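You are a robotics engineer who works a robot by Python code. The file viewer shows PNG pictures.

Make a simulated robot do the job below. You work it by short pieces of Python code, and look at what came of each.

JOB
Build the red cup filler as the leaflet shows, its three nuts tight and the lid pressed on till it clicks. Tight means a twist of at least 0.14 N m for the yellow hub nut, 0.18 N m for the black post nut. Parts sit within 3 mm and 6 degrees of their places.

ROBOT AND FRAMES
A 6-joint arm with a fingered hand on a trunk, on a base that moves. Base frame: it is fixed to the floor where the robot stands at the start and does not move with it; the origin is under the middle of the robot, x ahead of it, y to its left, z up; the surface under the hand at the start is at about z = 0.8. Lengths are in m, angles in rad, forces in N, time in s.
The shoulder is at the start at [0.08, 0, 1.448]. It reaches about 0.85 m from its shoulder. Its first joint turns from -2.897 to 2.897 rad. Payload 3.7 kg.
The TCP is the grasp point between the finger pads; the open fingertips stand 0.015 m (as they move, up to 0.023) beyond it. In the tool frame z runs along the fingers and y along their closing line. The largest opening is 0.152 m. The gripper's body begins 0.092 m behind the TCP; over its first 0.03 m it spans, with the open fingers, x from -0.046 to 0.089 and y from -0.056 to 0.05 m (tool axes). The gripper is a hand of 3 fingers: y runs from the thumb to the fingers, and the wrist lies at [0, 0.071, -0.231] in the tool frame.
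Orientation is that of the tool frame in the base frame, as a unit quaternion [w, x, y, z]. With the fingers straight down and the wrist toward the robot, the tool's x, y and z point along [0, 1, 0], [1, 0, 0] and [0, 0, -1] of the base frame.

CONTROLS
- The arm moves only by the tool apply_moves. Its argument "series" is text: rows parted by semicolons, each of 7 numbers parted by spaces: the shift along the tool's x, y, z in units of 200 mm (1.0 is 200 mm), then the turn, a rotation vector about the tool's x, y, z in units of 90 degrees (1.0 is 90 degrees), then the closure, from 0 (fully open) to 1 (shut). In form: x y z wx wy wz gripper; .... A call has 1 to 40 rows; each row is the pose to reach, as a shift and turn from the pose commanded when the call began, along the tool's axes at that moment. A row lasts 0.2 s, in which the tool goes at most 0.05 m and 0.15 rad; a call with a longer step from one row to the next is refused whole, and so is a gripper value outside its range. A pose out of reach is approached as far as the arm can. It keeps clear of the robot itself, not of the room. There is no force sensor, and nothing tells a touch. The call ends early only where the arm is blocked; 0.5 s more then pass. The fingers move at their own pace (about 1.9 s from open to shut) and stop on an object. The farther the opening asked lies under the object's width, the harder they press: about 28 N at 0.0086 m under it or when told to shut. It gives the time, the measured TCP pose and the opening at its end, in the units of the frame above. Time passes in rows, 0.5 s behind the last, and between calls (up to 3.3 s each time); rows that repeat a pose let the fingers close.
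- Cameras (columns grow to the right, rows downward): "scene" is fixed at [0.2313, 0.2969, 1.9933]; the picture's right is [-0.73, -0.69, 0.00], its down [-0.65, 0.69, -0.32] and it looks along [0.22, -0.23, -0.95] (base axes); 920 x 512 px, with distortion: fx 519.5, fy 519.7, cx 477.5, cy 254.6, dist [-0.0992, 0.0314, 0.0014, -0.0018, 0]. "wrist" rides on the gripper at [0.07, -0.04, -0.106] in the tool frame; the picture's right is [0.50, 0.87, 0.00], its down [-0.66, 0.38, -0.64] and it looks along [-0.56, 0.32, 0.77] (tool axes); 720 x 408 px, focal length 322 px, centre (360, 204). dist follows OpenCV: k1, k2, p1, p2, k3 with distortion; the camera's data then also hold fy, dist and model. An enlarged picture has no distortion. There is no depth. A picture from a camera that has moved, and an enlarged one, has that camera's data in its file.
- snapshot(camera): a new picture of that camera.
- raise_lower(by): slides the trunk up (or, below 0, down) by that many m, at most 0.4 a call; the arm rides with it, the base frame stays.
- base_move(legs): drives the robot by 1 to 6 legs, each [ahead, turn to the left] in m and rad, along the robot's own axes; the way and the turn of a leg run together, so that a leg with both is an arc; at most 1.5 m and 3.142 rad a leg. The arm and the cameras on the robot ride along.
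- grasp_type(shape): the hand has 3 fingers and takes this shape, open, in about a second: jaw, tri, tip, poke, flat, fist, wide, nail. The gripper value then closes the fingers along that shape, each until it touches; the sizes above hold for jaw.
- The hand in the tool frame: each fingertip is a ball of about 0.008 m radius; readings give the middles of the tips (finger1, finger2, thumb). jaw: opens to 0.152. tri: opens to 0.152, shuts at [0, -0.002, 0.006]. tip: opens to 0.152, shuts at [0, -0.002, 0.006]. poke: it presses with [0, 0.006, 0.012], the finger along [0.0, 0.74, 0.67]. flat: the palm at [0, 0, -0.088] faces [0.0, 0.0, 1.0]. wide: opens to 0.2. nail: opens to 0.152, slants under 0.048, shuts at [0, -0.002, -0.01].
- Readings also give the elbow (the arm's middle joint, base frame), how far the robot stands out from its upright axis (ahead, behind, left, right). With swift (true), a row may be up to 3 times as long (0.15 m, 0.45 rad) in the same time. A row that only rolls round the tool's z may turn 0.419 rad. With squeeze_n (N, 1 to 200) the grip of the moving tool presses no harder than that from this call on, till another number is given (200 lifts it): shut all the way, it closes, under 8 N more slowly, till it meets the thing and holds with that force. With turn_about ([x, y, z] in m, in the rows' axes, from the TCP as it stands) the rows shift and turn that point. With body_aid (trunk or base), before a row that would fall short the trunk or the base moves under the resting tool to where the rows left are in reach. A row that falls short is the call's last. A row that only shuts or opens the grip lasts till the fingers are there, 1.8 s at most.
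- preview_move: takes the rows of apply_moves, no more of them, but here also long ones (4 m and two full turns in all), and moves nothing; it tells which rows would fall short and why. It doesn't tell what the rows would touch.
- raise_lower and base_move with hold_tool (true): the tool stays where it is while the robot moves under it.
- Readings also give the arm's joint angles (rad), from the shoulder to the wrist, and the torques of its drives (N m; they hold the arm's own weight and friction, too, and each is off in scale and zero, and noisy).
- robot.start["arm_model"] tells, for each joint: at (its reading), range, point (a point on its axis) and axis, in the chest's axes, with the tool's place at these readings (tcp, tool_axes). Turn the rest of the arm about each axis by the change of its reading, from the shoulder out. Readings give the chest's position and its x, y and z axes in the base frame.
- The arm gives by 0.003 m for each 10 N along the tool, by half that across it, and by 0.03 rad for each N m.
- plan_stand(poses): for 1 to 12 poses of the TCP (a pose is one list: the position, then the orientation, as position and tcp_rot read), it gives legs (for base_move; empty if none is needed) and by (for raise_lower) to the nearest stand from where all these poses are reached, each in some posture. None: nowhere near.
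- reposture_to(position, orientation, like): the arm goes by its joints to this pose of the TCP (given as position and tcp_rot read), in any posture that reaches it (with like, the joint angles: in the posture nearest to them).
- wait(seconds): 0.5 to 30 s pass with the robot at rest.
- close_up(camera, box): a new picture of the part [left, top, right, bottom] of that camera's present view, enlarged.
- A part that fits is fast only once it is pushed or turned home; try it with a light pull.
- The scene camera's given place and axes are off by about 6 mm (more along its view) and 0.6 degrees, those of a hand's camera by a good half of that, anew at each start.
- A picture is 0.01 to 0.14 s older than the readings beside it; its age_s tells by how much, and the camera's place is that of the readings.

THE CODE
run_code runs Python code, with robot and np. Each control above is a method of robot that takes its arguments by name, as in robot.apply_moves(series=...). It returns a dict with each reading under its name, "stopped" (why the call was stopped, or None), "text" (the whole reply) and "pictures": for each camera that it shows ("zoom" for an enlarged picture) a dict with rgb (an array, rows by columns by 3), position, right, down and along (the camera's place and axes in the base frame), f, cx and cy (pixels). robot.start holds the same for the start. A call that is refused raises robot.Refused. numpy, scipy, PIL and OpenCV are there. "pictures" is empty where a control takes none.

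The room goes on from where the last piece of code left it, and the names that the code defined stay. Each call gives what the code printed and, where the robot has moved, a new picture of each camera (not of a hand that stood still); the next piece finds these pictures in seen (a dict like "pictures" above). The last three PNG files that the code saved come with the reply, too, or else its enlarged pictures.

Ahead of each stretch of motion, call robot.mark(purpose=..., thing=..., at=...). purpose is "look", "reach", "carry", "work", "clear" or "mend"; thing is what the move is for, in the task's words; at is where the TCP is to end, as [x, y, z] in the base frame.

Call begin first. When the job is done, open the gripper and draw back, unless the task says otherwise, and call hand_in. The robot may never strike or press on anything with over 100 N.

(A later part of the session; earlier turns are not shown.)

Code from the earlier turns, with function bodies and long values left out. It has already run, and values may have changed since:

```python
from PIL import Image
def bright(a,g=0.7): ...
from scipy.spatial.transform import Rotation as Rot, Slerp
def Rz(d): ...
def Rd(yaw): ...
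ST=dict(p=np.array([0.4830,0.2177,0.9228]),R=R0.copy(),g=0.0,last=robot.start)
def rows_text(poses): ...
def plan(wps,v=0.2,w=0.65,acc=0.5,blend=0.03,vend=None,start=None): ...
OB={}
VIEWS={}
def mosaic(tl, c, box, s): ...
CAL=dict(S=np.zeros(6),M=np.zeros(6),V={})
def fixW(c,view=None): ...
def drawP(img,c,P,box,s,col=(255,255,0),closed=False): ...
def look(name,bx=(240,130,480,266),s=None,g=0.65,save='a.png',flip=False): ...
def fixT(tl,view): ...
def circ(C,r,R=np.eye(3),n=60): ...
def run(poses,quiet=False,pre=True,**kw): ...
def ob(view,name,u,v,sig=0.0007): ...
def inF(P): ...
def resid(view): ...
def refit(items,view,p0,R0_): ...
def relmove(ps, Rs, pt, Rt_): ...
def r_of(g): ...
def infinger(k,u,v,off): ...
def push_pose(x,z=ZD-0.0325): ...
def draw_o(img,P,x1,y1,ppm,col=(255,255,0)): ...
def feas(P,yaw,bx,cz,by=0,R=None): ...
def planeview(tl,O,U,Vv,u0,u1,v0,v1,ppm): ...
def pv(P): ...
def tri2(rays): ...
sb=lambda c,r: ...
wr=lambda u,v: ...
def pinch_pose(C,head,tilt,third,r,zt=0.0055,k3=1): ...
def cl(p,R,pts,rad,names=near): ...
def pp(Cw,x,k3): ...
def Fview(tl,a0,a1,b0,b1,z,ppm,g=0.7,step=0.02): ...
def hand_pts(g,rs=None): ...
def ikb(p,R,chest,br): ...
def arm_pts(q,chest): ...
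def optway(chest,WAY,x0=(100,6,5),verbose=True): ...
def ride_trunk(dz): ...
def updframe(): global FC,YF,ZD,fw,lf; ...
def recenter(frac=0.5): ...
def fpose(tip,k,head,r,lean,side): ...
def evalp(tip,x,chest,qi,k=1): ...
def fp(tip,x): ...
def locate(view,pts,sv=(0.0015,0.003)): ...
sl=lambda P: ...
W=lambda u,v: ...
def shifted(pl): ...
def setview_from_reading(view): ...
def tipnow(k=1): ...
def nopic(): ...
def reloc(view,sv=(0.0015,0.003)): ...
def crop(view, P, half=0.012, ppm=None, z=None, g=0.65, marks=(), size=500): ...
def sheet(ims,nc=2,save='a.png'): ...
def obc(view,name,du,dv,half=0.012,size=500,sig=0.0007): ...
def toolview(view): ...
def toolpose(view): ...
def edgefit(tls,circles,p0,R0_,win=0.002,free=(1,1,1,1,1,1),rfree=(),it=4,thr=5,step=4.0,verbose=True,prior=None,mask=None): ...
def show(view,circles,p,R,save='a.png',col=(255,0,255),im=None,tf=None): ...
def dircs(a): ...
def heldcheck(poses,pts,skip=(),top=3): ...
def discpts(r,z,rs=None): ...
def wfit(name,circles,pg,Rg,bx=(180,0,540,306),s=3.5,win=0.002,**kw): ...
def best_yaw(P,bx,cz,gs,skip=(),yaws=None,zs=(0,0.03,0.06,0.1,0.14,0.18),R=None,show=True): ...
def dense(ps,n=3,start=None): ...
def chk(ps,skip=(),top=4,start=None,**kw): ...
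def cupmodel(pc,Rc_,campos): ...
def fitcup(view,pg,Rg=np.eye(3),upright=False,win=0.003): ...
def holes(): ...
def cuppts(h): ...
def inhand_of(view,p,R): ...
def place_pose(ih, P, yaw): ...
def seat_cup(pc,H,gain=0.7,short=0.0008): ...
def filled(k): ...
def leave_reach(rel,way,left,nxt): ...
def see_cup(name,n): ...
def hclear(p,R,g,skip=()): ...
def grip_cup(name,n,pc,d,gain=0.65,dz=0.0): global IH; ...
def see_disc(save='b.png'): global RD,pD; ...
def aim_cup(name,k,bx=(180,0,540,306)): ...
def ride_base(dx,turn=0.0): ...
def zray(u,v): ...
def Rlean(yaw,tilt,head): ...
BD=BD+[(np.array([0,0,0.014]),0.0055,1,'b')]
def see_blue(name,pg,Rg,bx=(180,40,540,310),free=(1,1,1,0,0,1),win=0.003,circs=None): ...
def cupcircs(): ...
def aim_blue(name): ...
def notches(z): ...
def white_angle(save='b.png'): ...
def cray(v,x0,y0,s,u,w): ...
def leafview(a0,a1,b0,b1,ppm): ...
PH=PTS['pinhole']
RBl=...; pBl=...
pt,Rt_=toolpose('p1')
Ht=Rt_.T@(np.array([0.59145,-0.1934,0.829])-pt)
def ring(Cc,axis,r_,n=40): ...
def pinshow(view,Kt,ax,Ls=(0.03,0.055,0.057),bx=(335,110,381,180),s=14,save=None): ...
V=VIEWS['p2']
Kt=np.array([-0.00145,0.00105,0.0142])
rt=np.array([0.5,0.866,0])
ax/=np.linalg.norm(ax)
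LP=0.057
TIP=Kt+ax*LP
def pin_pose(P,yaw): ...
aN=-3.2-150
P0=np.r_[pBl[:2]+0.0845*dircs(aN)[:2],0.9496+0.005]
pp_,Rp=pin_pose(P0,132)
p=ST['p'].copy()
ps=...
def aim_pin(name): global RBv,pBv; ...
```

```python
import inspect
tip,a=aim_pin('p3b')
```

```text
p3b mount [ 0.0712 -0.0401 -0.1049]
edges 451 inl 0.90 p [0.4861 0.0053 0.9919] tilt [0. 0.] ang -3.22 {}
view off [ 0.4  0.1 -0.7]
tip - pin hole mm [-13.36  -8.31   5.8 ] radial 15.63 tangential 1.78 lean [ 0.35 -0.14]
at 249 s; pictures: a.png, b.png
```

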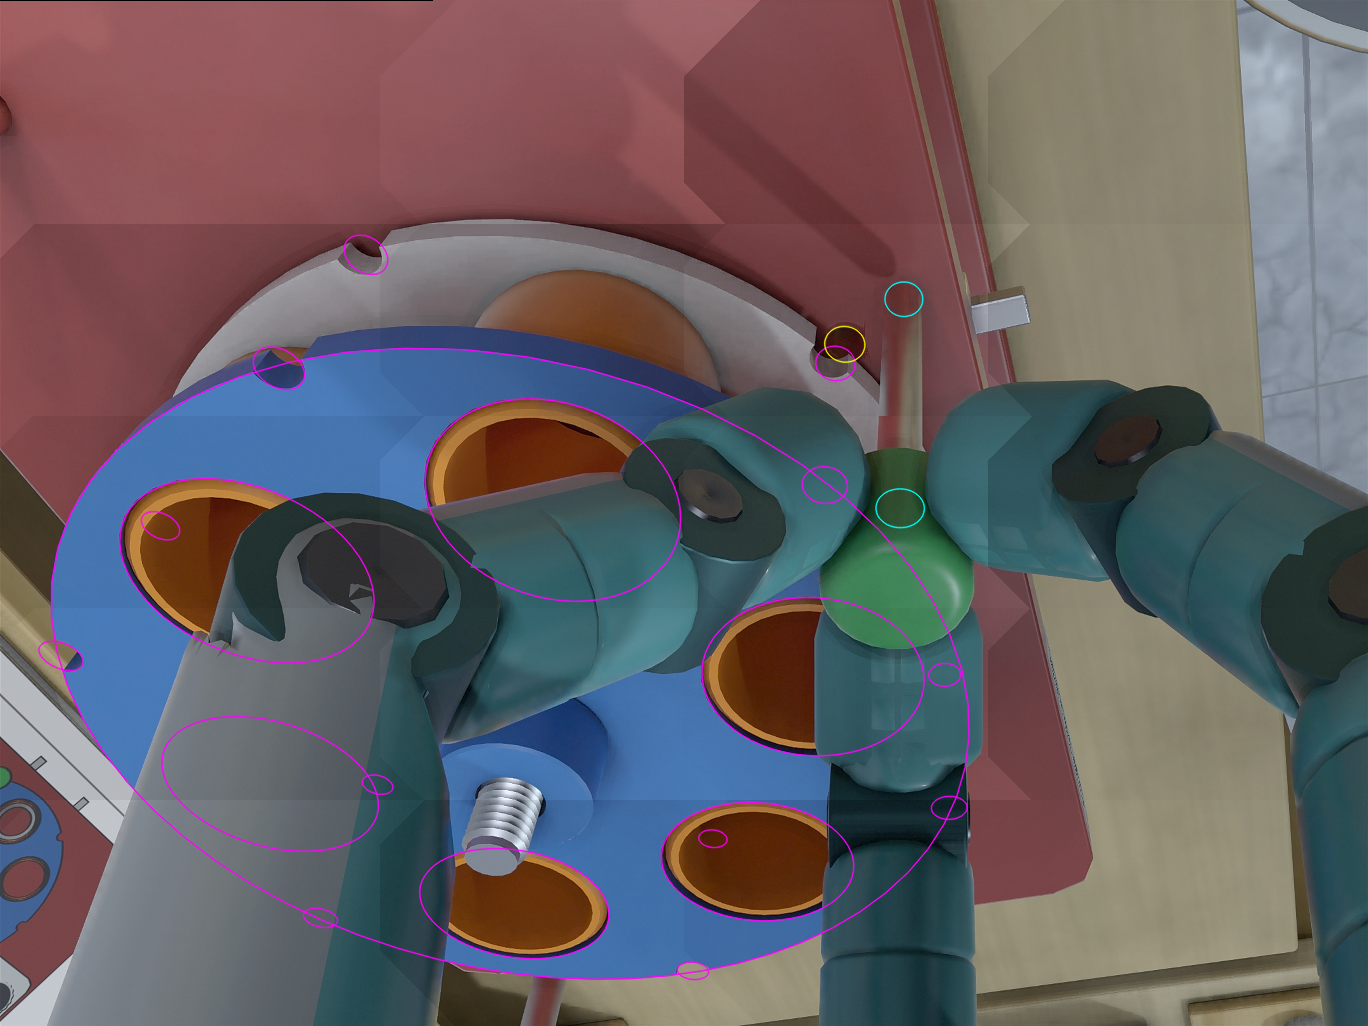

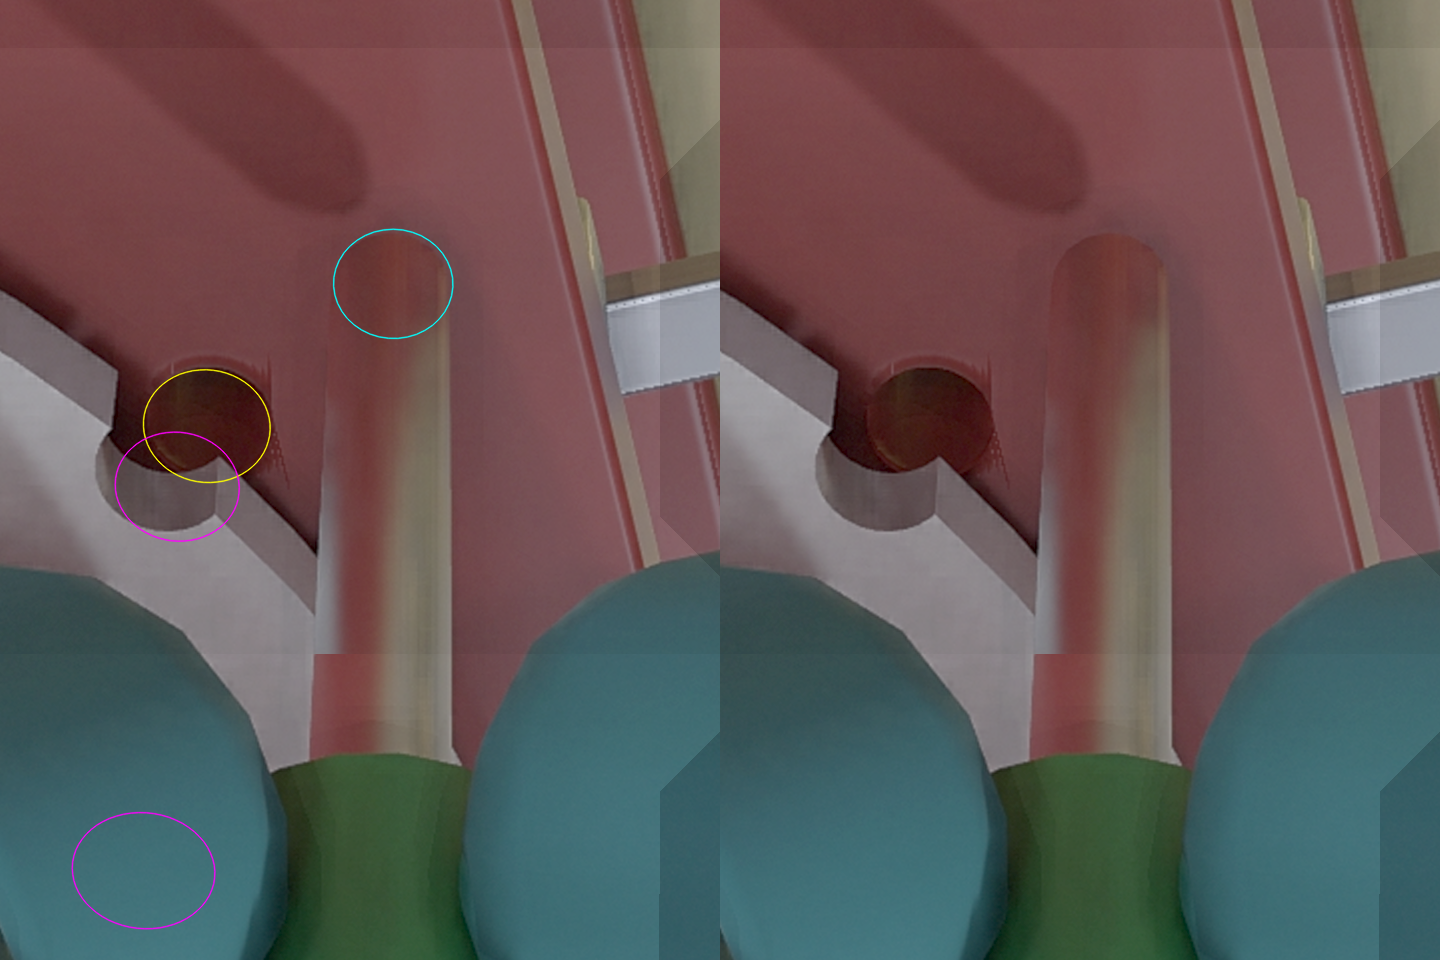

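```python
er,et=dircs(-154.6),dircs(-64.6)
robot.mark(purpose='carry',thing='green pin',at=[0.4205,-0.0275,1.008])
d=-13.5*er+0.5*et+np.array([0,0,-2.8])
r=run(plan([(ST['p']+d/1000,None,None)],v=0.025))
tip,a=aim_pin('p4')
```

```text
t 249.8 pos [ 0.4205 -0.0311  1.0238] err mm [-1.8 -1.7  0.8] rot err deg [ 0.06  0.46 -0.06] w 0.0146 stopped None
p4 mount [ 0.0702 -0.0394 -0.1044]
edges 509 inl 0.92 p [0.4865 0.0062 0.9926] tilt [0. 0.] ang -3.09 {}
view off [ 0.8  1.  -0. ]
tip - pin hole mm [ 0.21 -3.03  2.42] radial 1.11 tangential 2.83 lean [ 0.3  -0.09]
at 250 s; pictures: scene, wrist, a.png, b.png
```

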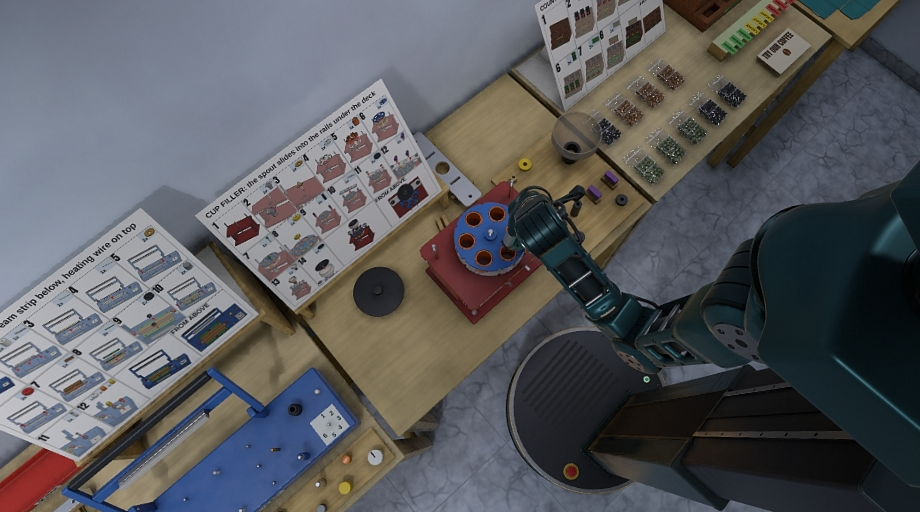

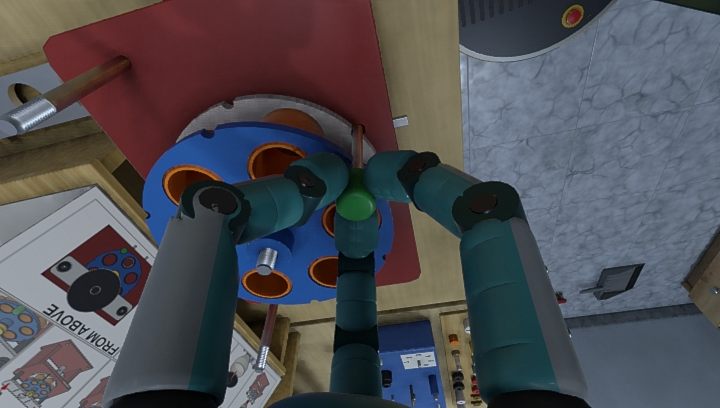

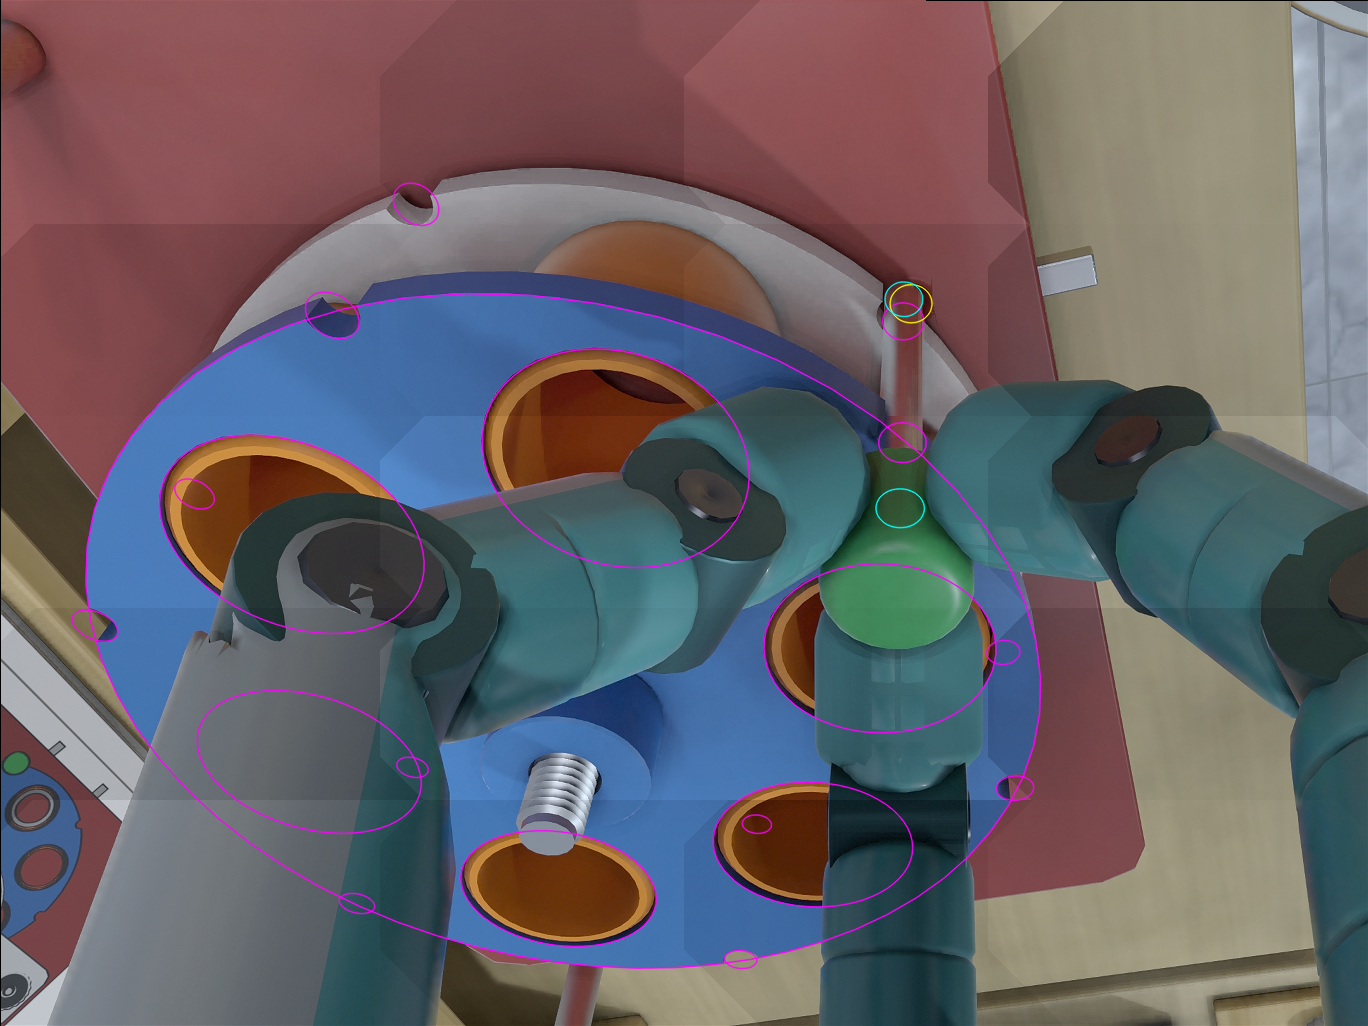

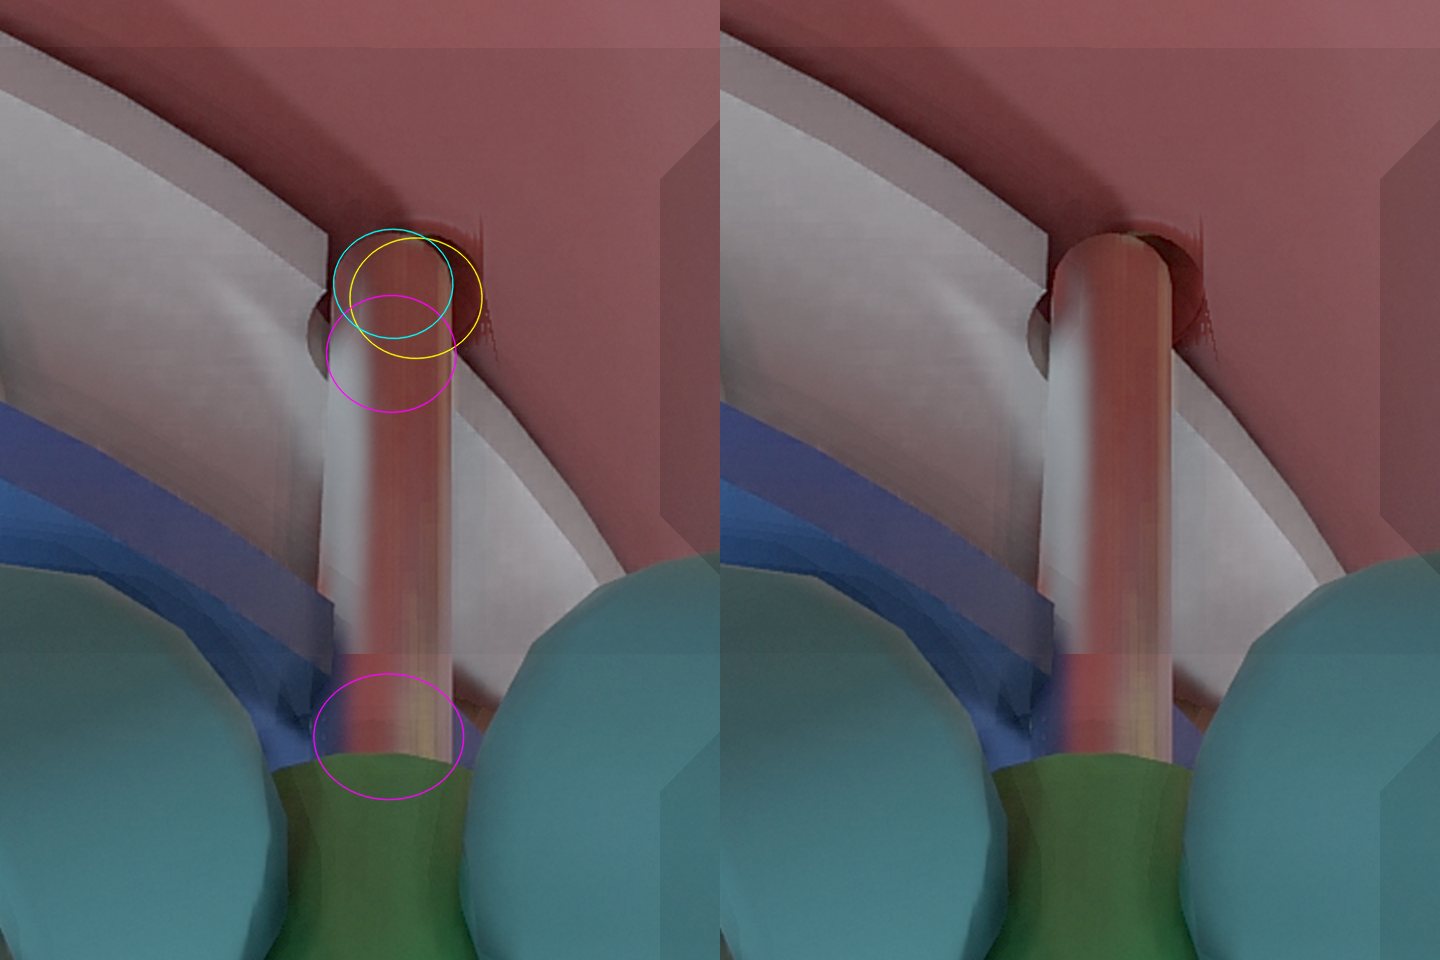

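```python
d=-0.85*er-2.2*et+np.array([0,0,-1.2])
r=run(plan([(ST['p']+d/1000,None,None)],v=0.01))
tip,a=aim_pin('p5')
```

```text
t 250.7 pos [ 0.4203 -0.0293  1.024 ] err mm [-1.8 -2.2  2.2] rot err deg [ 0.21  0.4  -0.06] w 0.0146 stopped None
p5 mount [ 0.0696 -0.0396 -0.1042]
edges 520 inl 0.89 p [0.4867 0.0065 0.9925] tilt [0. 0.] ang -3.52 {}
view off [ 1.   1.4 -0.1]
tip - pin hole mm [ 0.26 -1.39  2.26] radial 0.36 tangential 1.37 lean [ 0.3  -0.16]
at 251 s; pictures: scene, wrist, a.png, b.png
```

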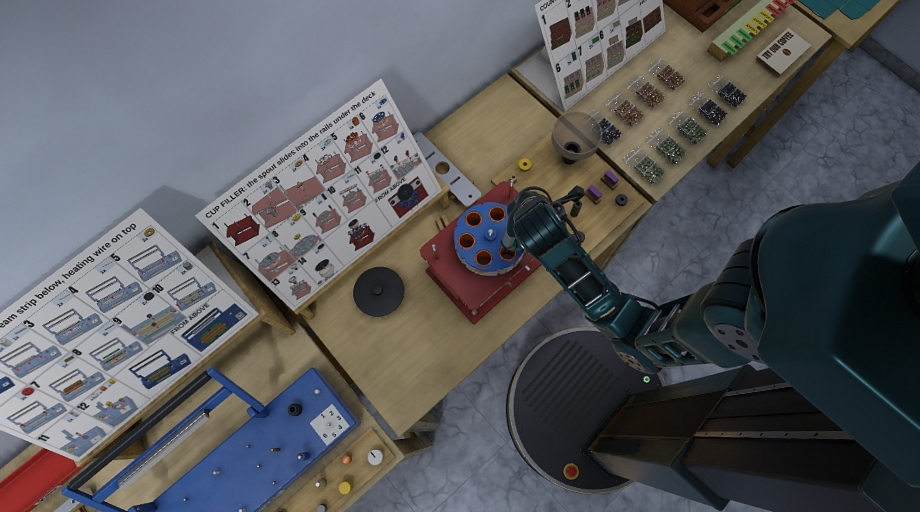

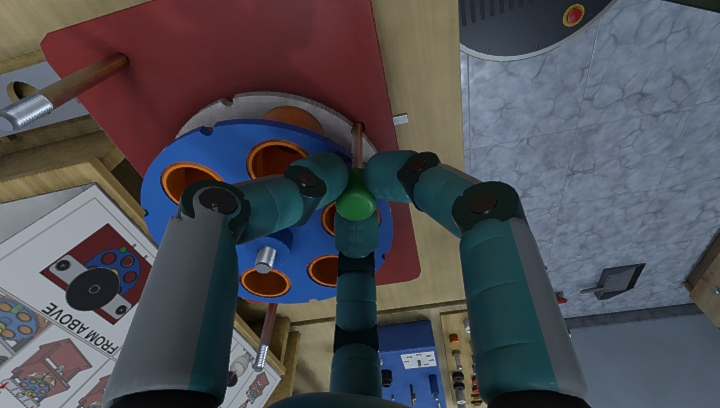

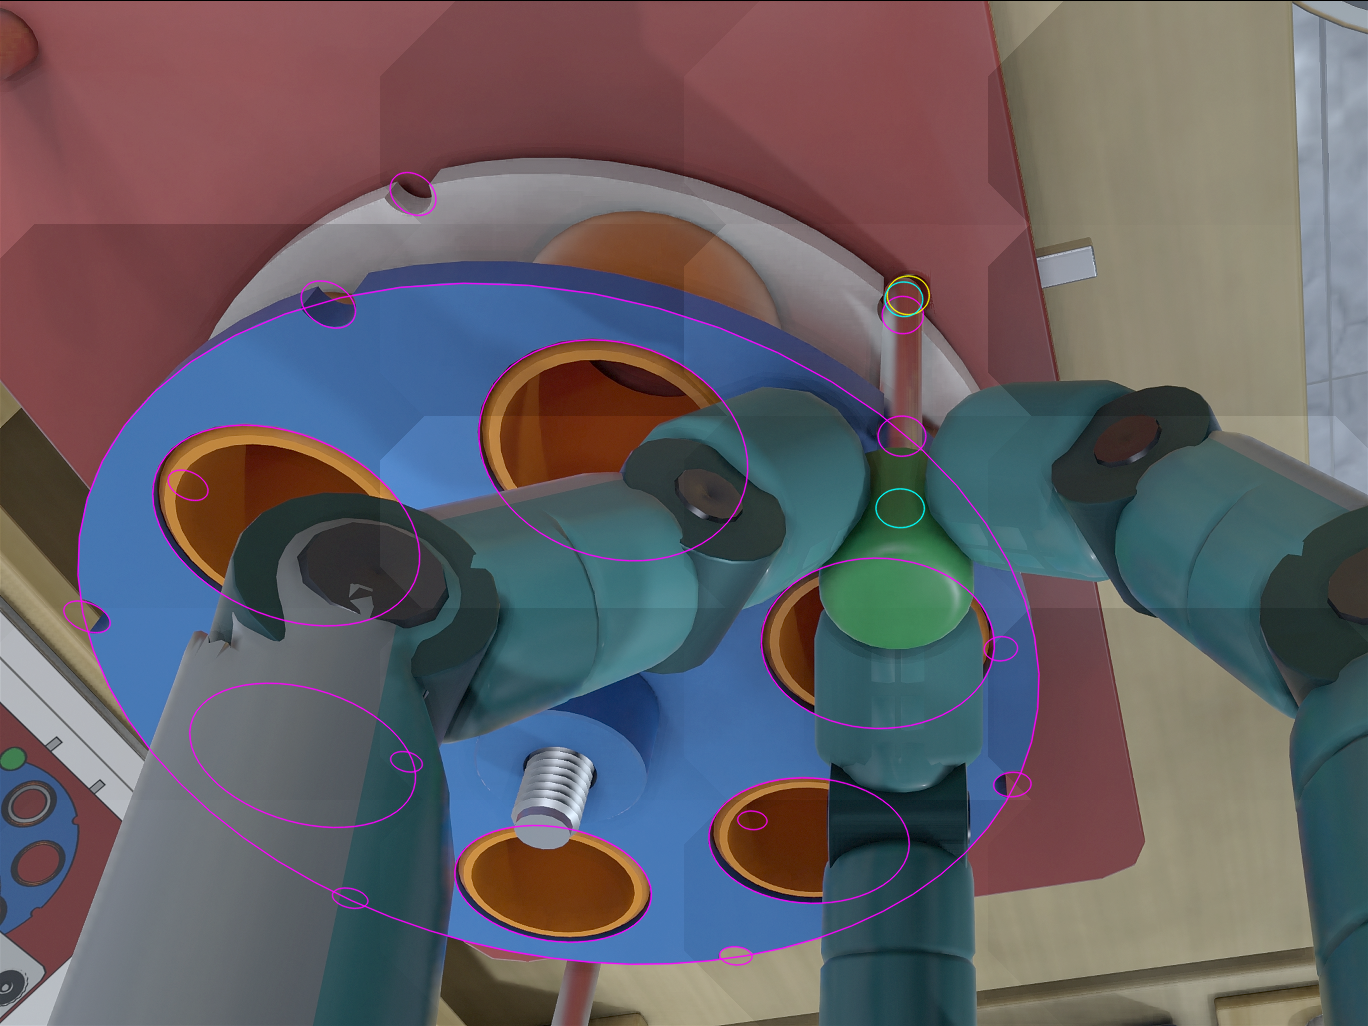

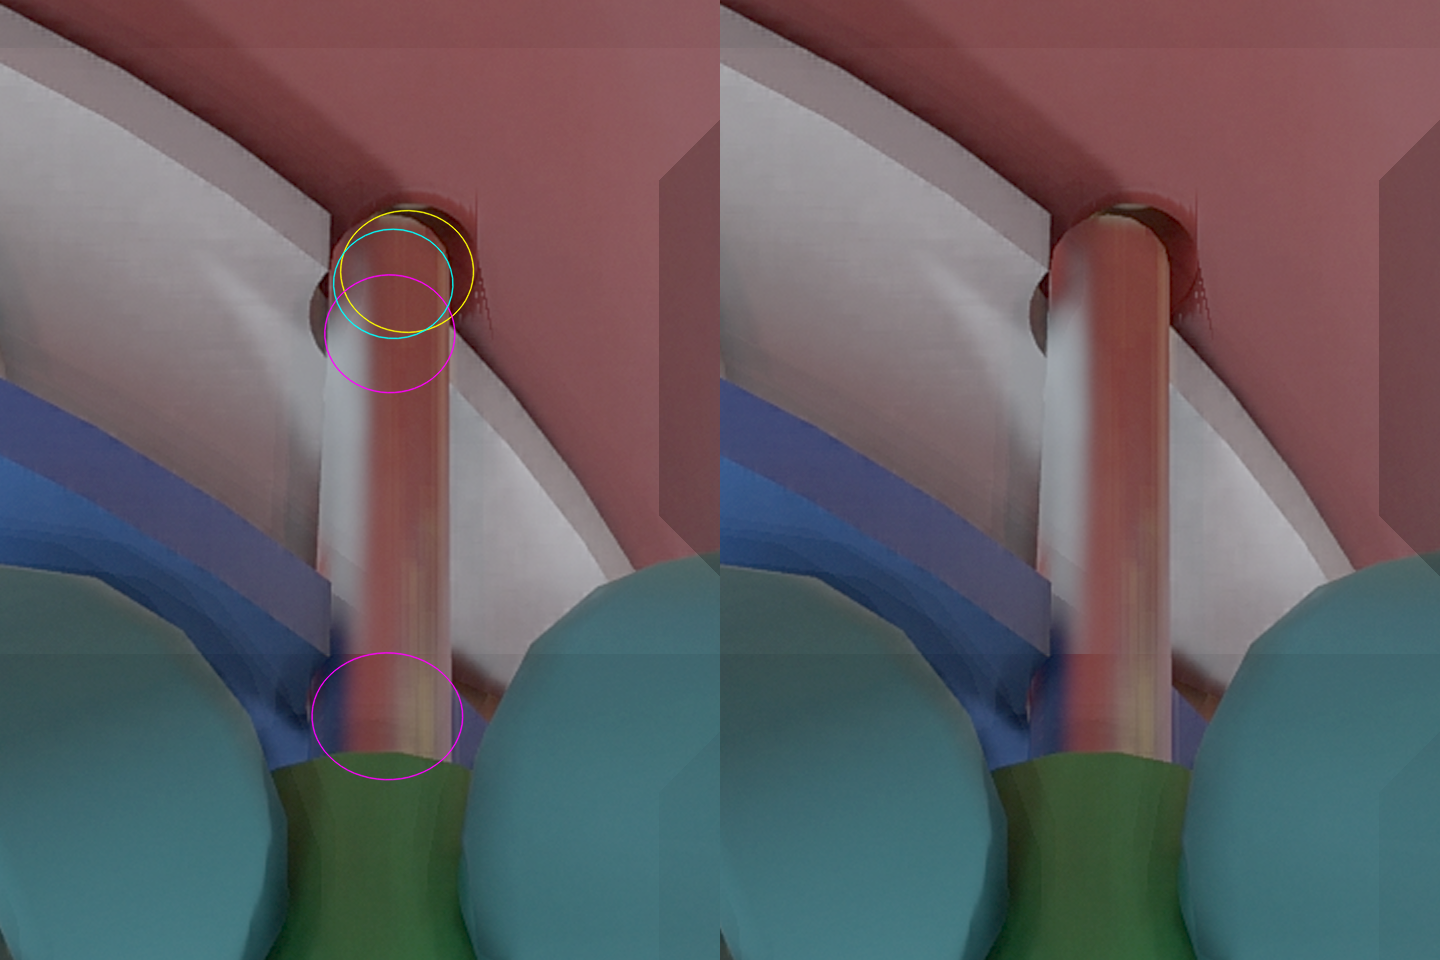

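```python
p1=ST['p']+(-0.2*er-1.2*et+np.array([0,0,-0.8]))/1000
r=run(plan([(p1,None,None),(p1+[0,0,-0.0055],None,None)],v=0.008,blend=0.0003))
print(r['joint torques'])
tip,a=aim_pin('p6')
```

```text
t 252.2 pos [ 0.4204 -0.0274  1.0152] err mm [-1.4 -1.5 -0.3] rot err deg [ 0.21  0.4  -0.06] w 0.0147 stopped None
[-0.79, 7.07, 1.41, 2.75, -0.5, 0.58, 0.22]
p6 mount [ 0.0701 -0.0403 -0.1059]
edges 517 inl 0.89 p [0.4878 0.0061 0.9921] tilt [0. 0.] ang -4.77 {}
view off [ 2.1  1.  -0.5]
tip - pin hole mm [-0.54 -0.25 -4.53] radial 0.60 tangential -0.00 lean [ 0.31 -0.08]
at 252 s; pictures: scene, wrist, a.png, b.png
```

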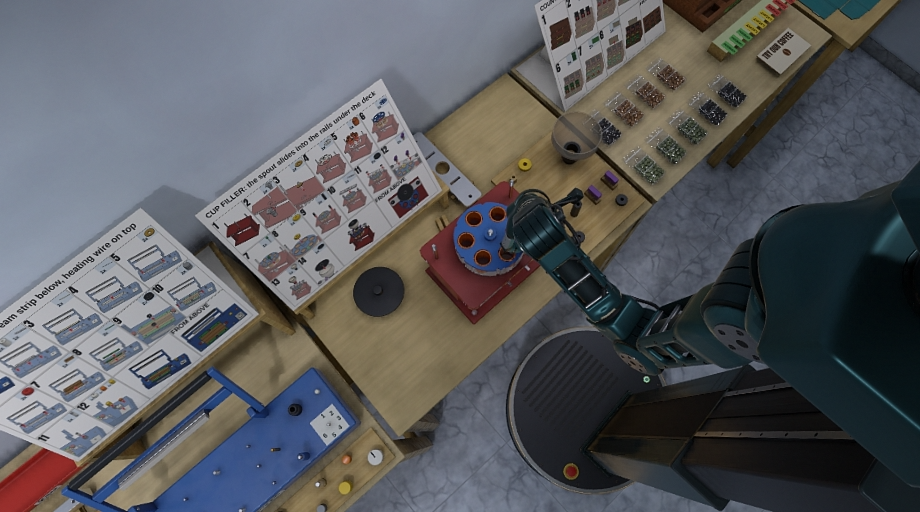

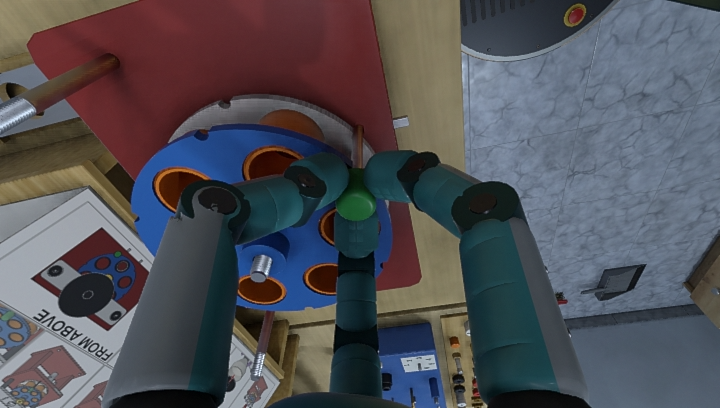

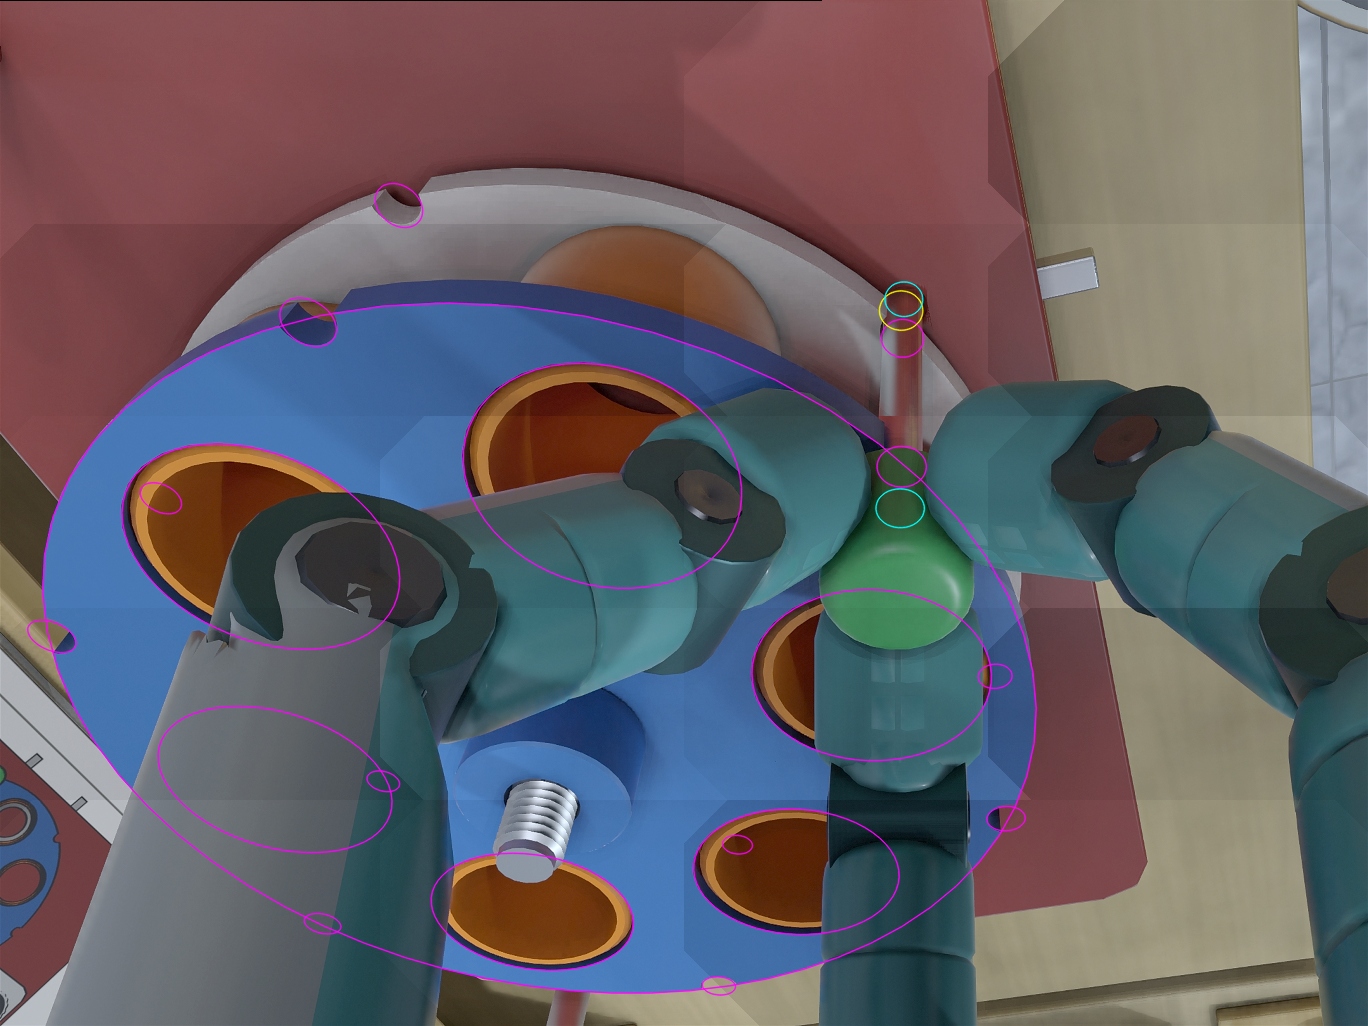

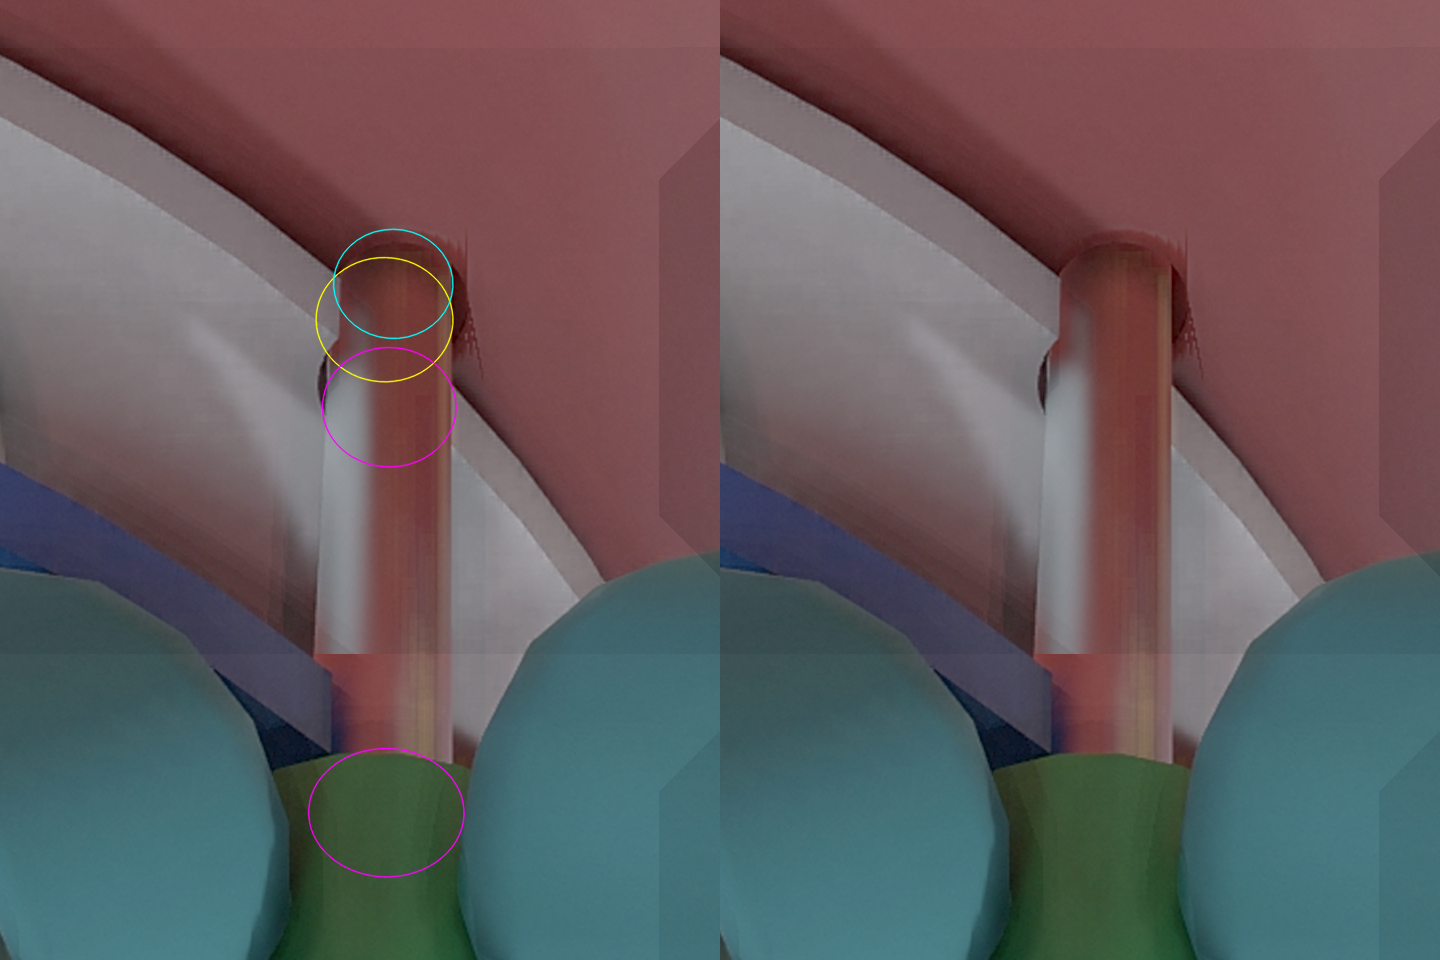

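```python
r=run(plan([(ST['p']+[0,0,-0.0068],None,None)],v=0.015))
print(r['joint torques'])
robot.mark(purpose='clear',thing='green pin',at=[float(v) for v in ST['p']+[0,0,0.06]])
r=run([(ST['p'].copy(),ST['R'].copy(),0.76)])
print(r['fingertips'])
img=look('p7',(240,80,480,280),s=5.5)
```

```text
t 253.1 pos [ 0.4211 -0.0269  1.0103] err mm [-0.7 -1.   1.6] rot err deg [ 0.21  0.4  -0.06] w 0.0136 stopped None
[-1.22, 6.69, 1.33, 2.58, -0.54, 0.54, 0.18]
t 254.2 pos [ 0.421  -0.0268  1.0104] err mm [-0.8 -0.9  1.7] rot err deg [ 0.21  0.4  -0.06] w 0.0355 stopped None
[[0.0223, 0.0121, 0.0066], [-0.0217, 0.0127, 0.0053], [0.0001, -0.0248, 0.0063]]
p7 mount [ 0.0711 -0.0401 -0.1042]
at 254 s; pictures: scene, wrist, a.png
```

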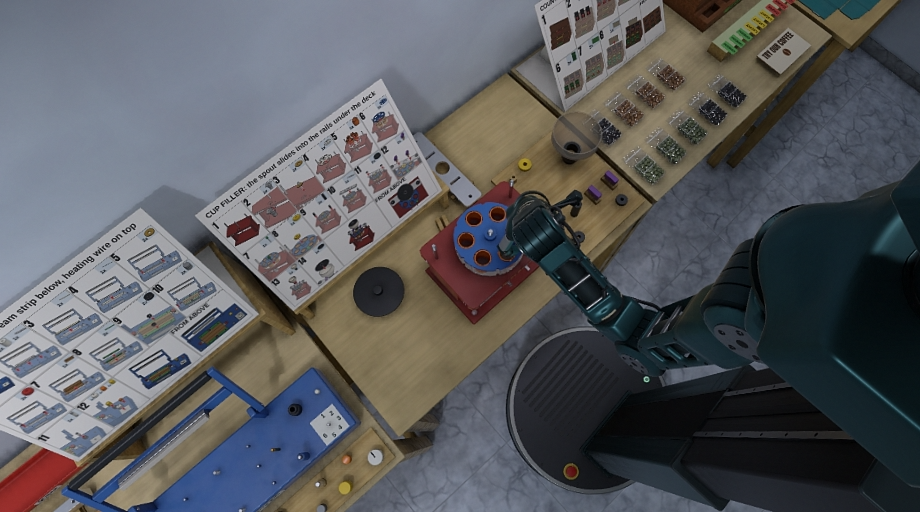

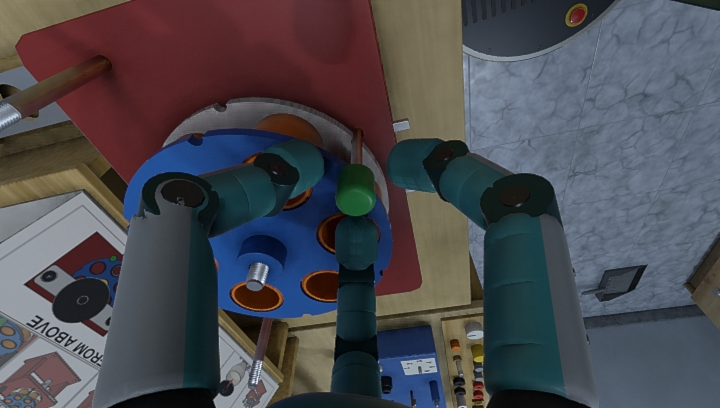

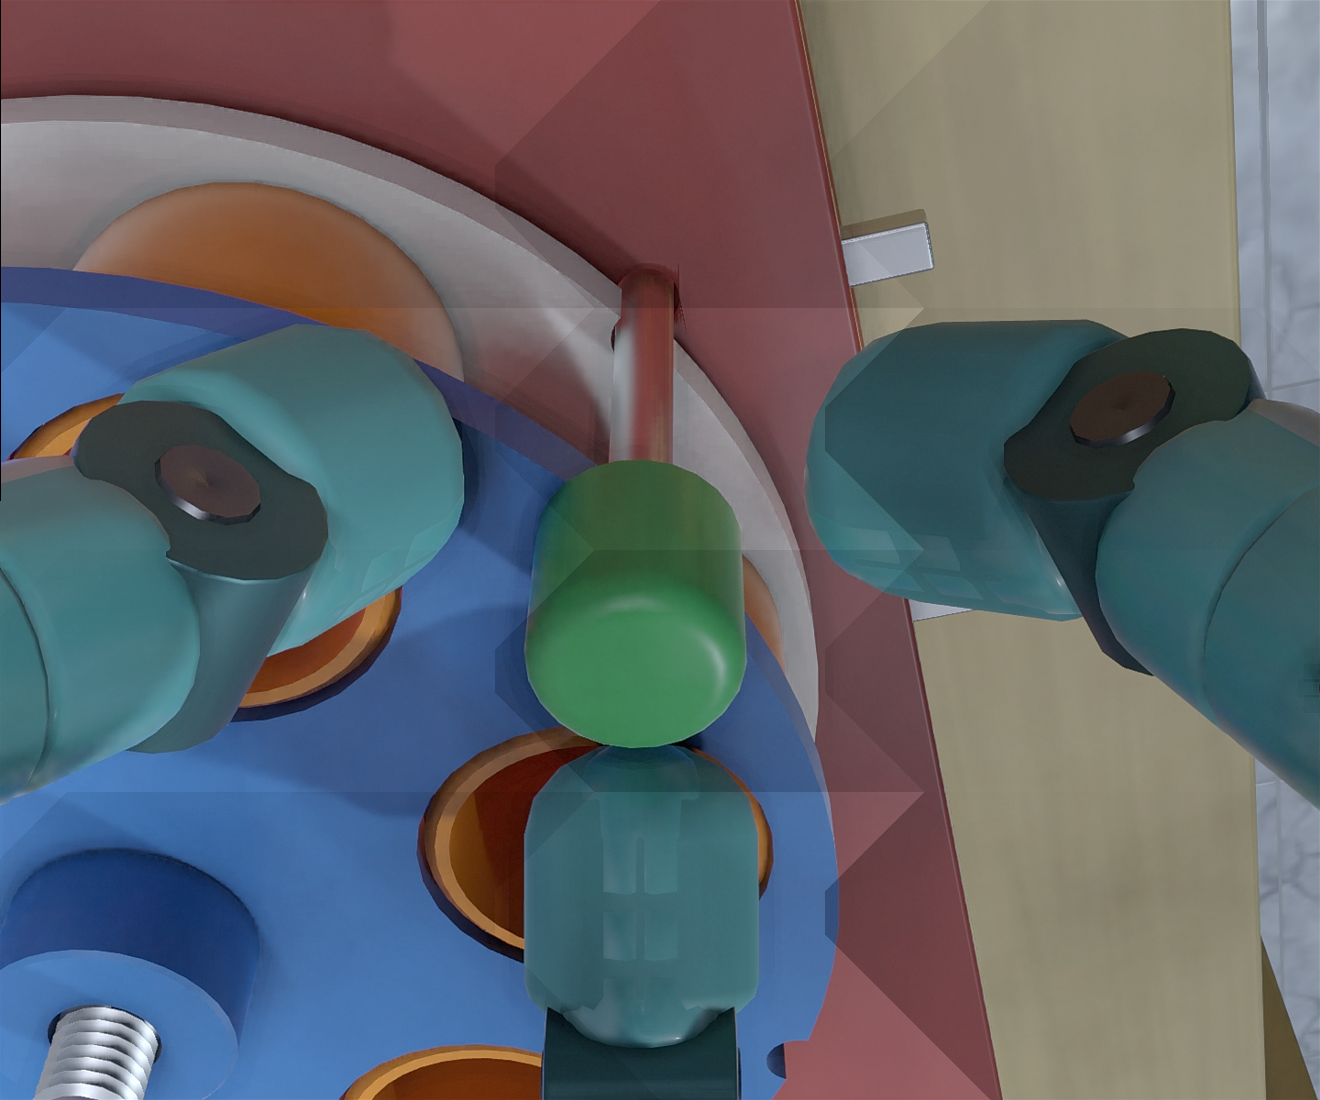

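```python
print({k:(v if not isinstance(v,dict) else '...') for k,v in OB.items()} if isinstance(OB,dict) else OB)
img=look('p7',(120,50,480,320),s=3.8,save=None); V=VIEWS['p7']; CAL['V']['p7']=np.zeros(6); tl=fixT(V['tl'],'p7')
pBv,RBv=edgefit([tl],[(c_,r_,0,g_) for c_,r_,_,g_ in BD[:7]],pBl,Rz(-4.7),win=0.003,free=(1,1,1,0,0,1),it=6)
off=pBv-pBl; c=fixW(V['c'],'p7')
bx=(325,115,390,225); im=bright(mosaic(V['tl'],V['c'],bx,9),0.6)
for z,col in ((0.9926,(255,0,255)),(0.9956,(0,255,255))):
    drawP(im,c,circ(np.r_[PH[:2],z]+off,0.009),bx,9,col)
drawP(im,c,circ(PH+off,0.0034),bx,9,(255,255,0))
Image.fromarray(im).save('a.png')
```

```text
{'table': ('b', array([ 0.6008, -0.0035,  0.7785]), array([0.265, 0.41 , 0.02 ]), array([[ 0.9969,  0.0781,  0.    ],
       [-0.0781,  0.9969,  0.    ],
       [ 0.    ,  0.    ,  1.    ]])), 'deck': ('b', array([0.4887, 0.0053, 0.9434]), array([0.0878, 0.125 , 0.007 ]), array([[ 0.9969,  0.0781,  0.    ],
       [-0.0781,  0.9969,  0.    ],
       [ 0.    ,  0.    ,  1.    ]])), 'wallL': ('b', array([0.5232, 0.1069, 0.872 ]), array([0.05 , 0.01 , 0.066]), array([[ 0.9969,  0.0781,  0.    ],
       [-0.0781,  0.9969,  0.    ],
       [ 0.    ,  0.    ,  1.    ]])), 'wallR': ('b', array([ 0.507 , -0.1004,  0.872 ]), array([0.05 , 0.01 , 0.066]), array([[ 0.9969,  0.0781,  0.    ],
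       [-0.0781,  0.9969,  0.    ],
       [ 0.    ,  0.    ,  1.    ]])), 'postL': ('c', array([0.5442, 0.1063, 0.9877]), array([0.004 , 0.0377]), None), 'postR': ('c', array([ 0.5278, -0.1031,  0.9877]), array([0.004 , 0.0377]), None), 'postC': ('c', array([0.4862, 0.0055, 0.9842]), array([0.005 , 0.0342]), None), 'hopper': ('c', array([ 0.5297, -0.3398,  0.912 ]), array([0.058, 0.022]), None), 'sp1': ('c', array([ 0.4265, -0.1765,  0.84  ]), array([0.01, 0.03]), None), 'sp2': ('c', array([ 0.4219, -0.2313,  0.84  ]), array([0.01, 0.03]), None), 'leaflet': ('b', array([0.7557, 0.1782, 1.0354]), array([0.002, 0.21 , 0.151]), array([[ 0.8686,  0.0776,  0.4894],
       [-0.0676,  0.997 , -0.0381],
       [-0.4909,  0.    ,  0.8712]])), 'railL': ('b', array([0.4382, 0.0371, 0.9321]), array([0.044, 0.006, 0.005]), array([[ 0.997 ,  0.0776,  0.    ],
       [-0.0776,  0.997 ,  0.    ],
       [ 0.    ,  0.    ,  1.    ]])), 'railR': ('b', array([ 0.4338, -0.0188,  0.9321]), array([0.044, 0.006, 0.005]), array([[ 0.997 ,  0.0776,  0.    ],
       [-0.0776,  0.997 ,  0.    ],
       [ 0.    ,  0.    ,  1.    ]])), 'flange': ('b', array([0.436 , 0.0091, 0.9336]), array([0.028, 0.028, 0.002]), array([[ 0.997 ,  0.0776,  0.    ],
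       [-0.0776,  0.997 ,  0.    ],
       [ 0.    ,  0.    ,  1.    ]])), 'funnel': ('c', array([0.436 , 0.0091, 0.9063]), array([0.0205, 0.0272]), None), 'shelf': ('b', array([0.7741, 0.1725, 0.894 ]), array([0.1   , 0.225 , 0.0062]), array([[ 0.9969,  0.0781,  0.    ],
       [-0.0781,  0.9969,  0.    ],
       [ 0.    ,  0.    ,  1.    ]])), 'legR': ('b', array([ 0.7585, -0.039 ,  0.845 ]), array([0.096, 0.007, 0.045]), array([[ 0.9969,  0.0783,  0.    ],
       [-0.0783,  0.9969,  0.    ],
       [ 0.    ,  0.    ,  1.    ]])), 'legL': ('b', array([0.7033, 0.3896, 0.845 ]), array([0.008, 0.007, 0.045]), array([[ 0.997 ,  0.0776,  0.    ],
       [-0.0776,  0.997 ,  0.    ],
       [ 0.    ,  0.    ,  1.    ]])), 'bridge': ('b', array([ 0.7407, -0.0942,  0.8183]), array([0.1225, 0.025 , 0.004 ]), array([[ 0.9969,  0.0781,  0.    ],
       [-0.0781,  0.9969,  0.    ],
       [ 0.    ,  0.    ,  1.    ]])), 'plate': ('b', array([0.4883, 0.0051, 0.804 ]), array([0.0878, 0.125 , 0.004 ]), array([[ 0.997 ,  0.0776,  0.    ],
       [-0.0776,  0.997 ,  0.    ],
       [ 0.    ,  0.    ,  1.    ]])), 'ynut': ('c', array([ 0.5973, -0.2431,  0.818 ]), array([0.018, 0.008]), None), 'lid': ('c', array([0.6272, 0.2326, 0.805 ]), array([0.06 , 0.005]), None), 'lidk': ('c', array([0.6272, 0.2326, 0.8145]), array([0.011 , 0.0145]), None), 'bstick': ('b', array([ 0.6659, -0.0888,  0.8065]), array([0.006, 0.035, 0.008]), array([[ 0.9969,  0.0781,  0.    ],
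       [-0.0781,  0.9969,  0.    ],
       [ 0.    ,  0.    ,  1.    ]])), 'bstick2': ('b', array([ 0.8158, -0.0986,  0.808 ]), array([0.006, 0.035, 0.008]), array([[ 0.997 ,  0.0776,  0.    ],
       [-0.0776,  0.997 ,  0.    ],
       [ 0.    ,  0.    ,  1.    ]])), 'tray': ('b', array([ 0.474 , -0.2714,  0.8035]), array([0.15  , 0.1265, 0.005 ]), array([[ 0.9969,  0.0781,  0.    ],
       [-0.0781,  0.9969,  0.    ],
       [ 0.    ,  0.    ,  1.    ]])), 'wall': ('b', array([ 0.8846, -0.0258,  1.2   ]), array([0.012, 1.   , 0.6  ]), array([[ 0.997 ,  0.0776,  0.    ],
       [-0.0776,  0.997 ,  0.    ],
       [ 0.    ,  0.    ,  1.    ]])), 'wstand': ('b', array([0.6383, 0.0104, 0.8065]), array([0.02  , 0.0135, 0.008 ]), array([[ 0.924 ,  0.3824,  0.    ],
       [-0.3824,  0.924 ,  0.    ],
       [ 0.    ,  0.    ,  1.    ]])), 'wdisc': ('c', array([0.4861, 0.0054, 0.9726]), array([0.074, 0.02 ]), None), 'leaf2': ('b', array([ 0.6941, -0.5989,  0.9301]), array([0.15  , 0.1513, 0.003 ]), array([[-0.0809,  0.4852, -0.8707],
       [-0.9967, -0.0374,  0.0718],
       [ 0.0023,  0.8736,  0.4866]])), 'hneck': ('c', array([ 0.5297, -0.3398,  0.85  ]), array([0.025, 0.04 ]), None), 'bhub': ('c', array([0.4861, 0.0054, 0.9996]), array([0.013, 0.007]), None), 'pinh': ('c', array([ 0.5918, -0.194 ,  0.819 ]), array([0.009, 0.01 ]), None)}
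p7 mount [ 0.0711 -0.0401 -0.1042]
edges 507 inl 0.87 p [0.4877 0.0057 0.9918] tilt [0. 0.] ang -4.89 {}
at 254 s; pictures: a.png
```

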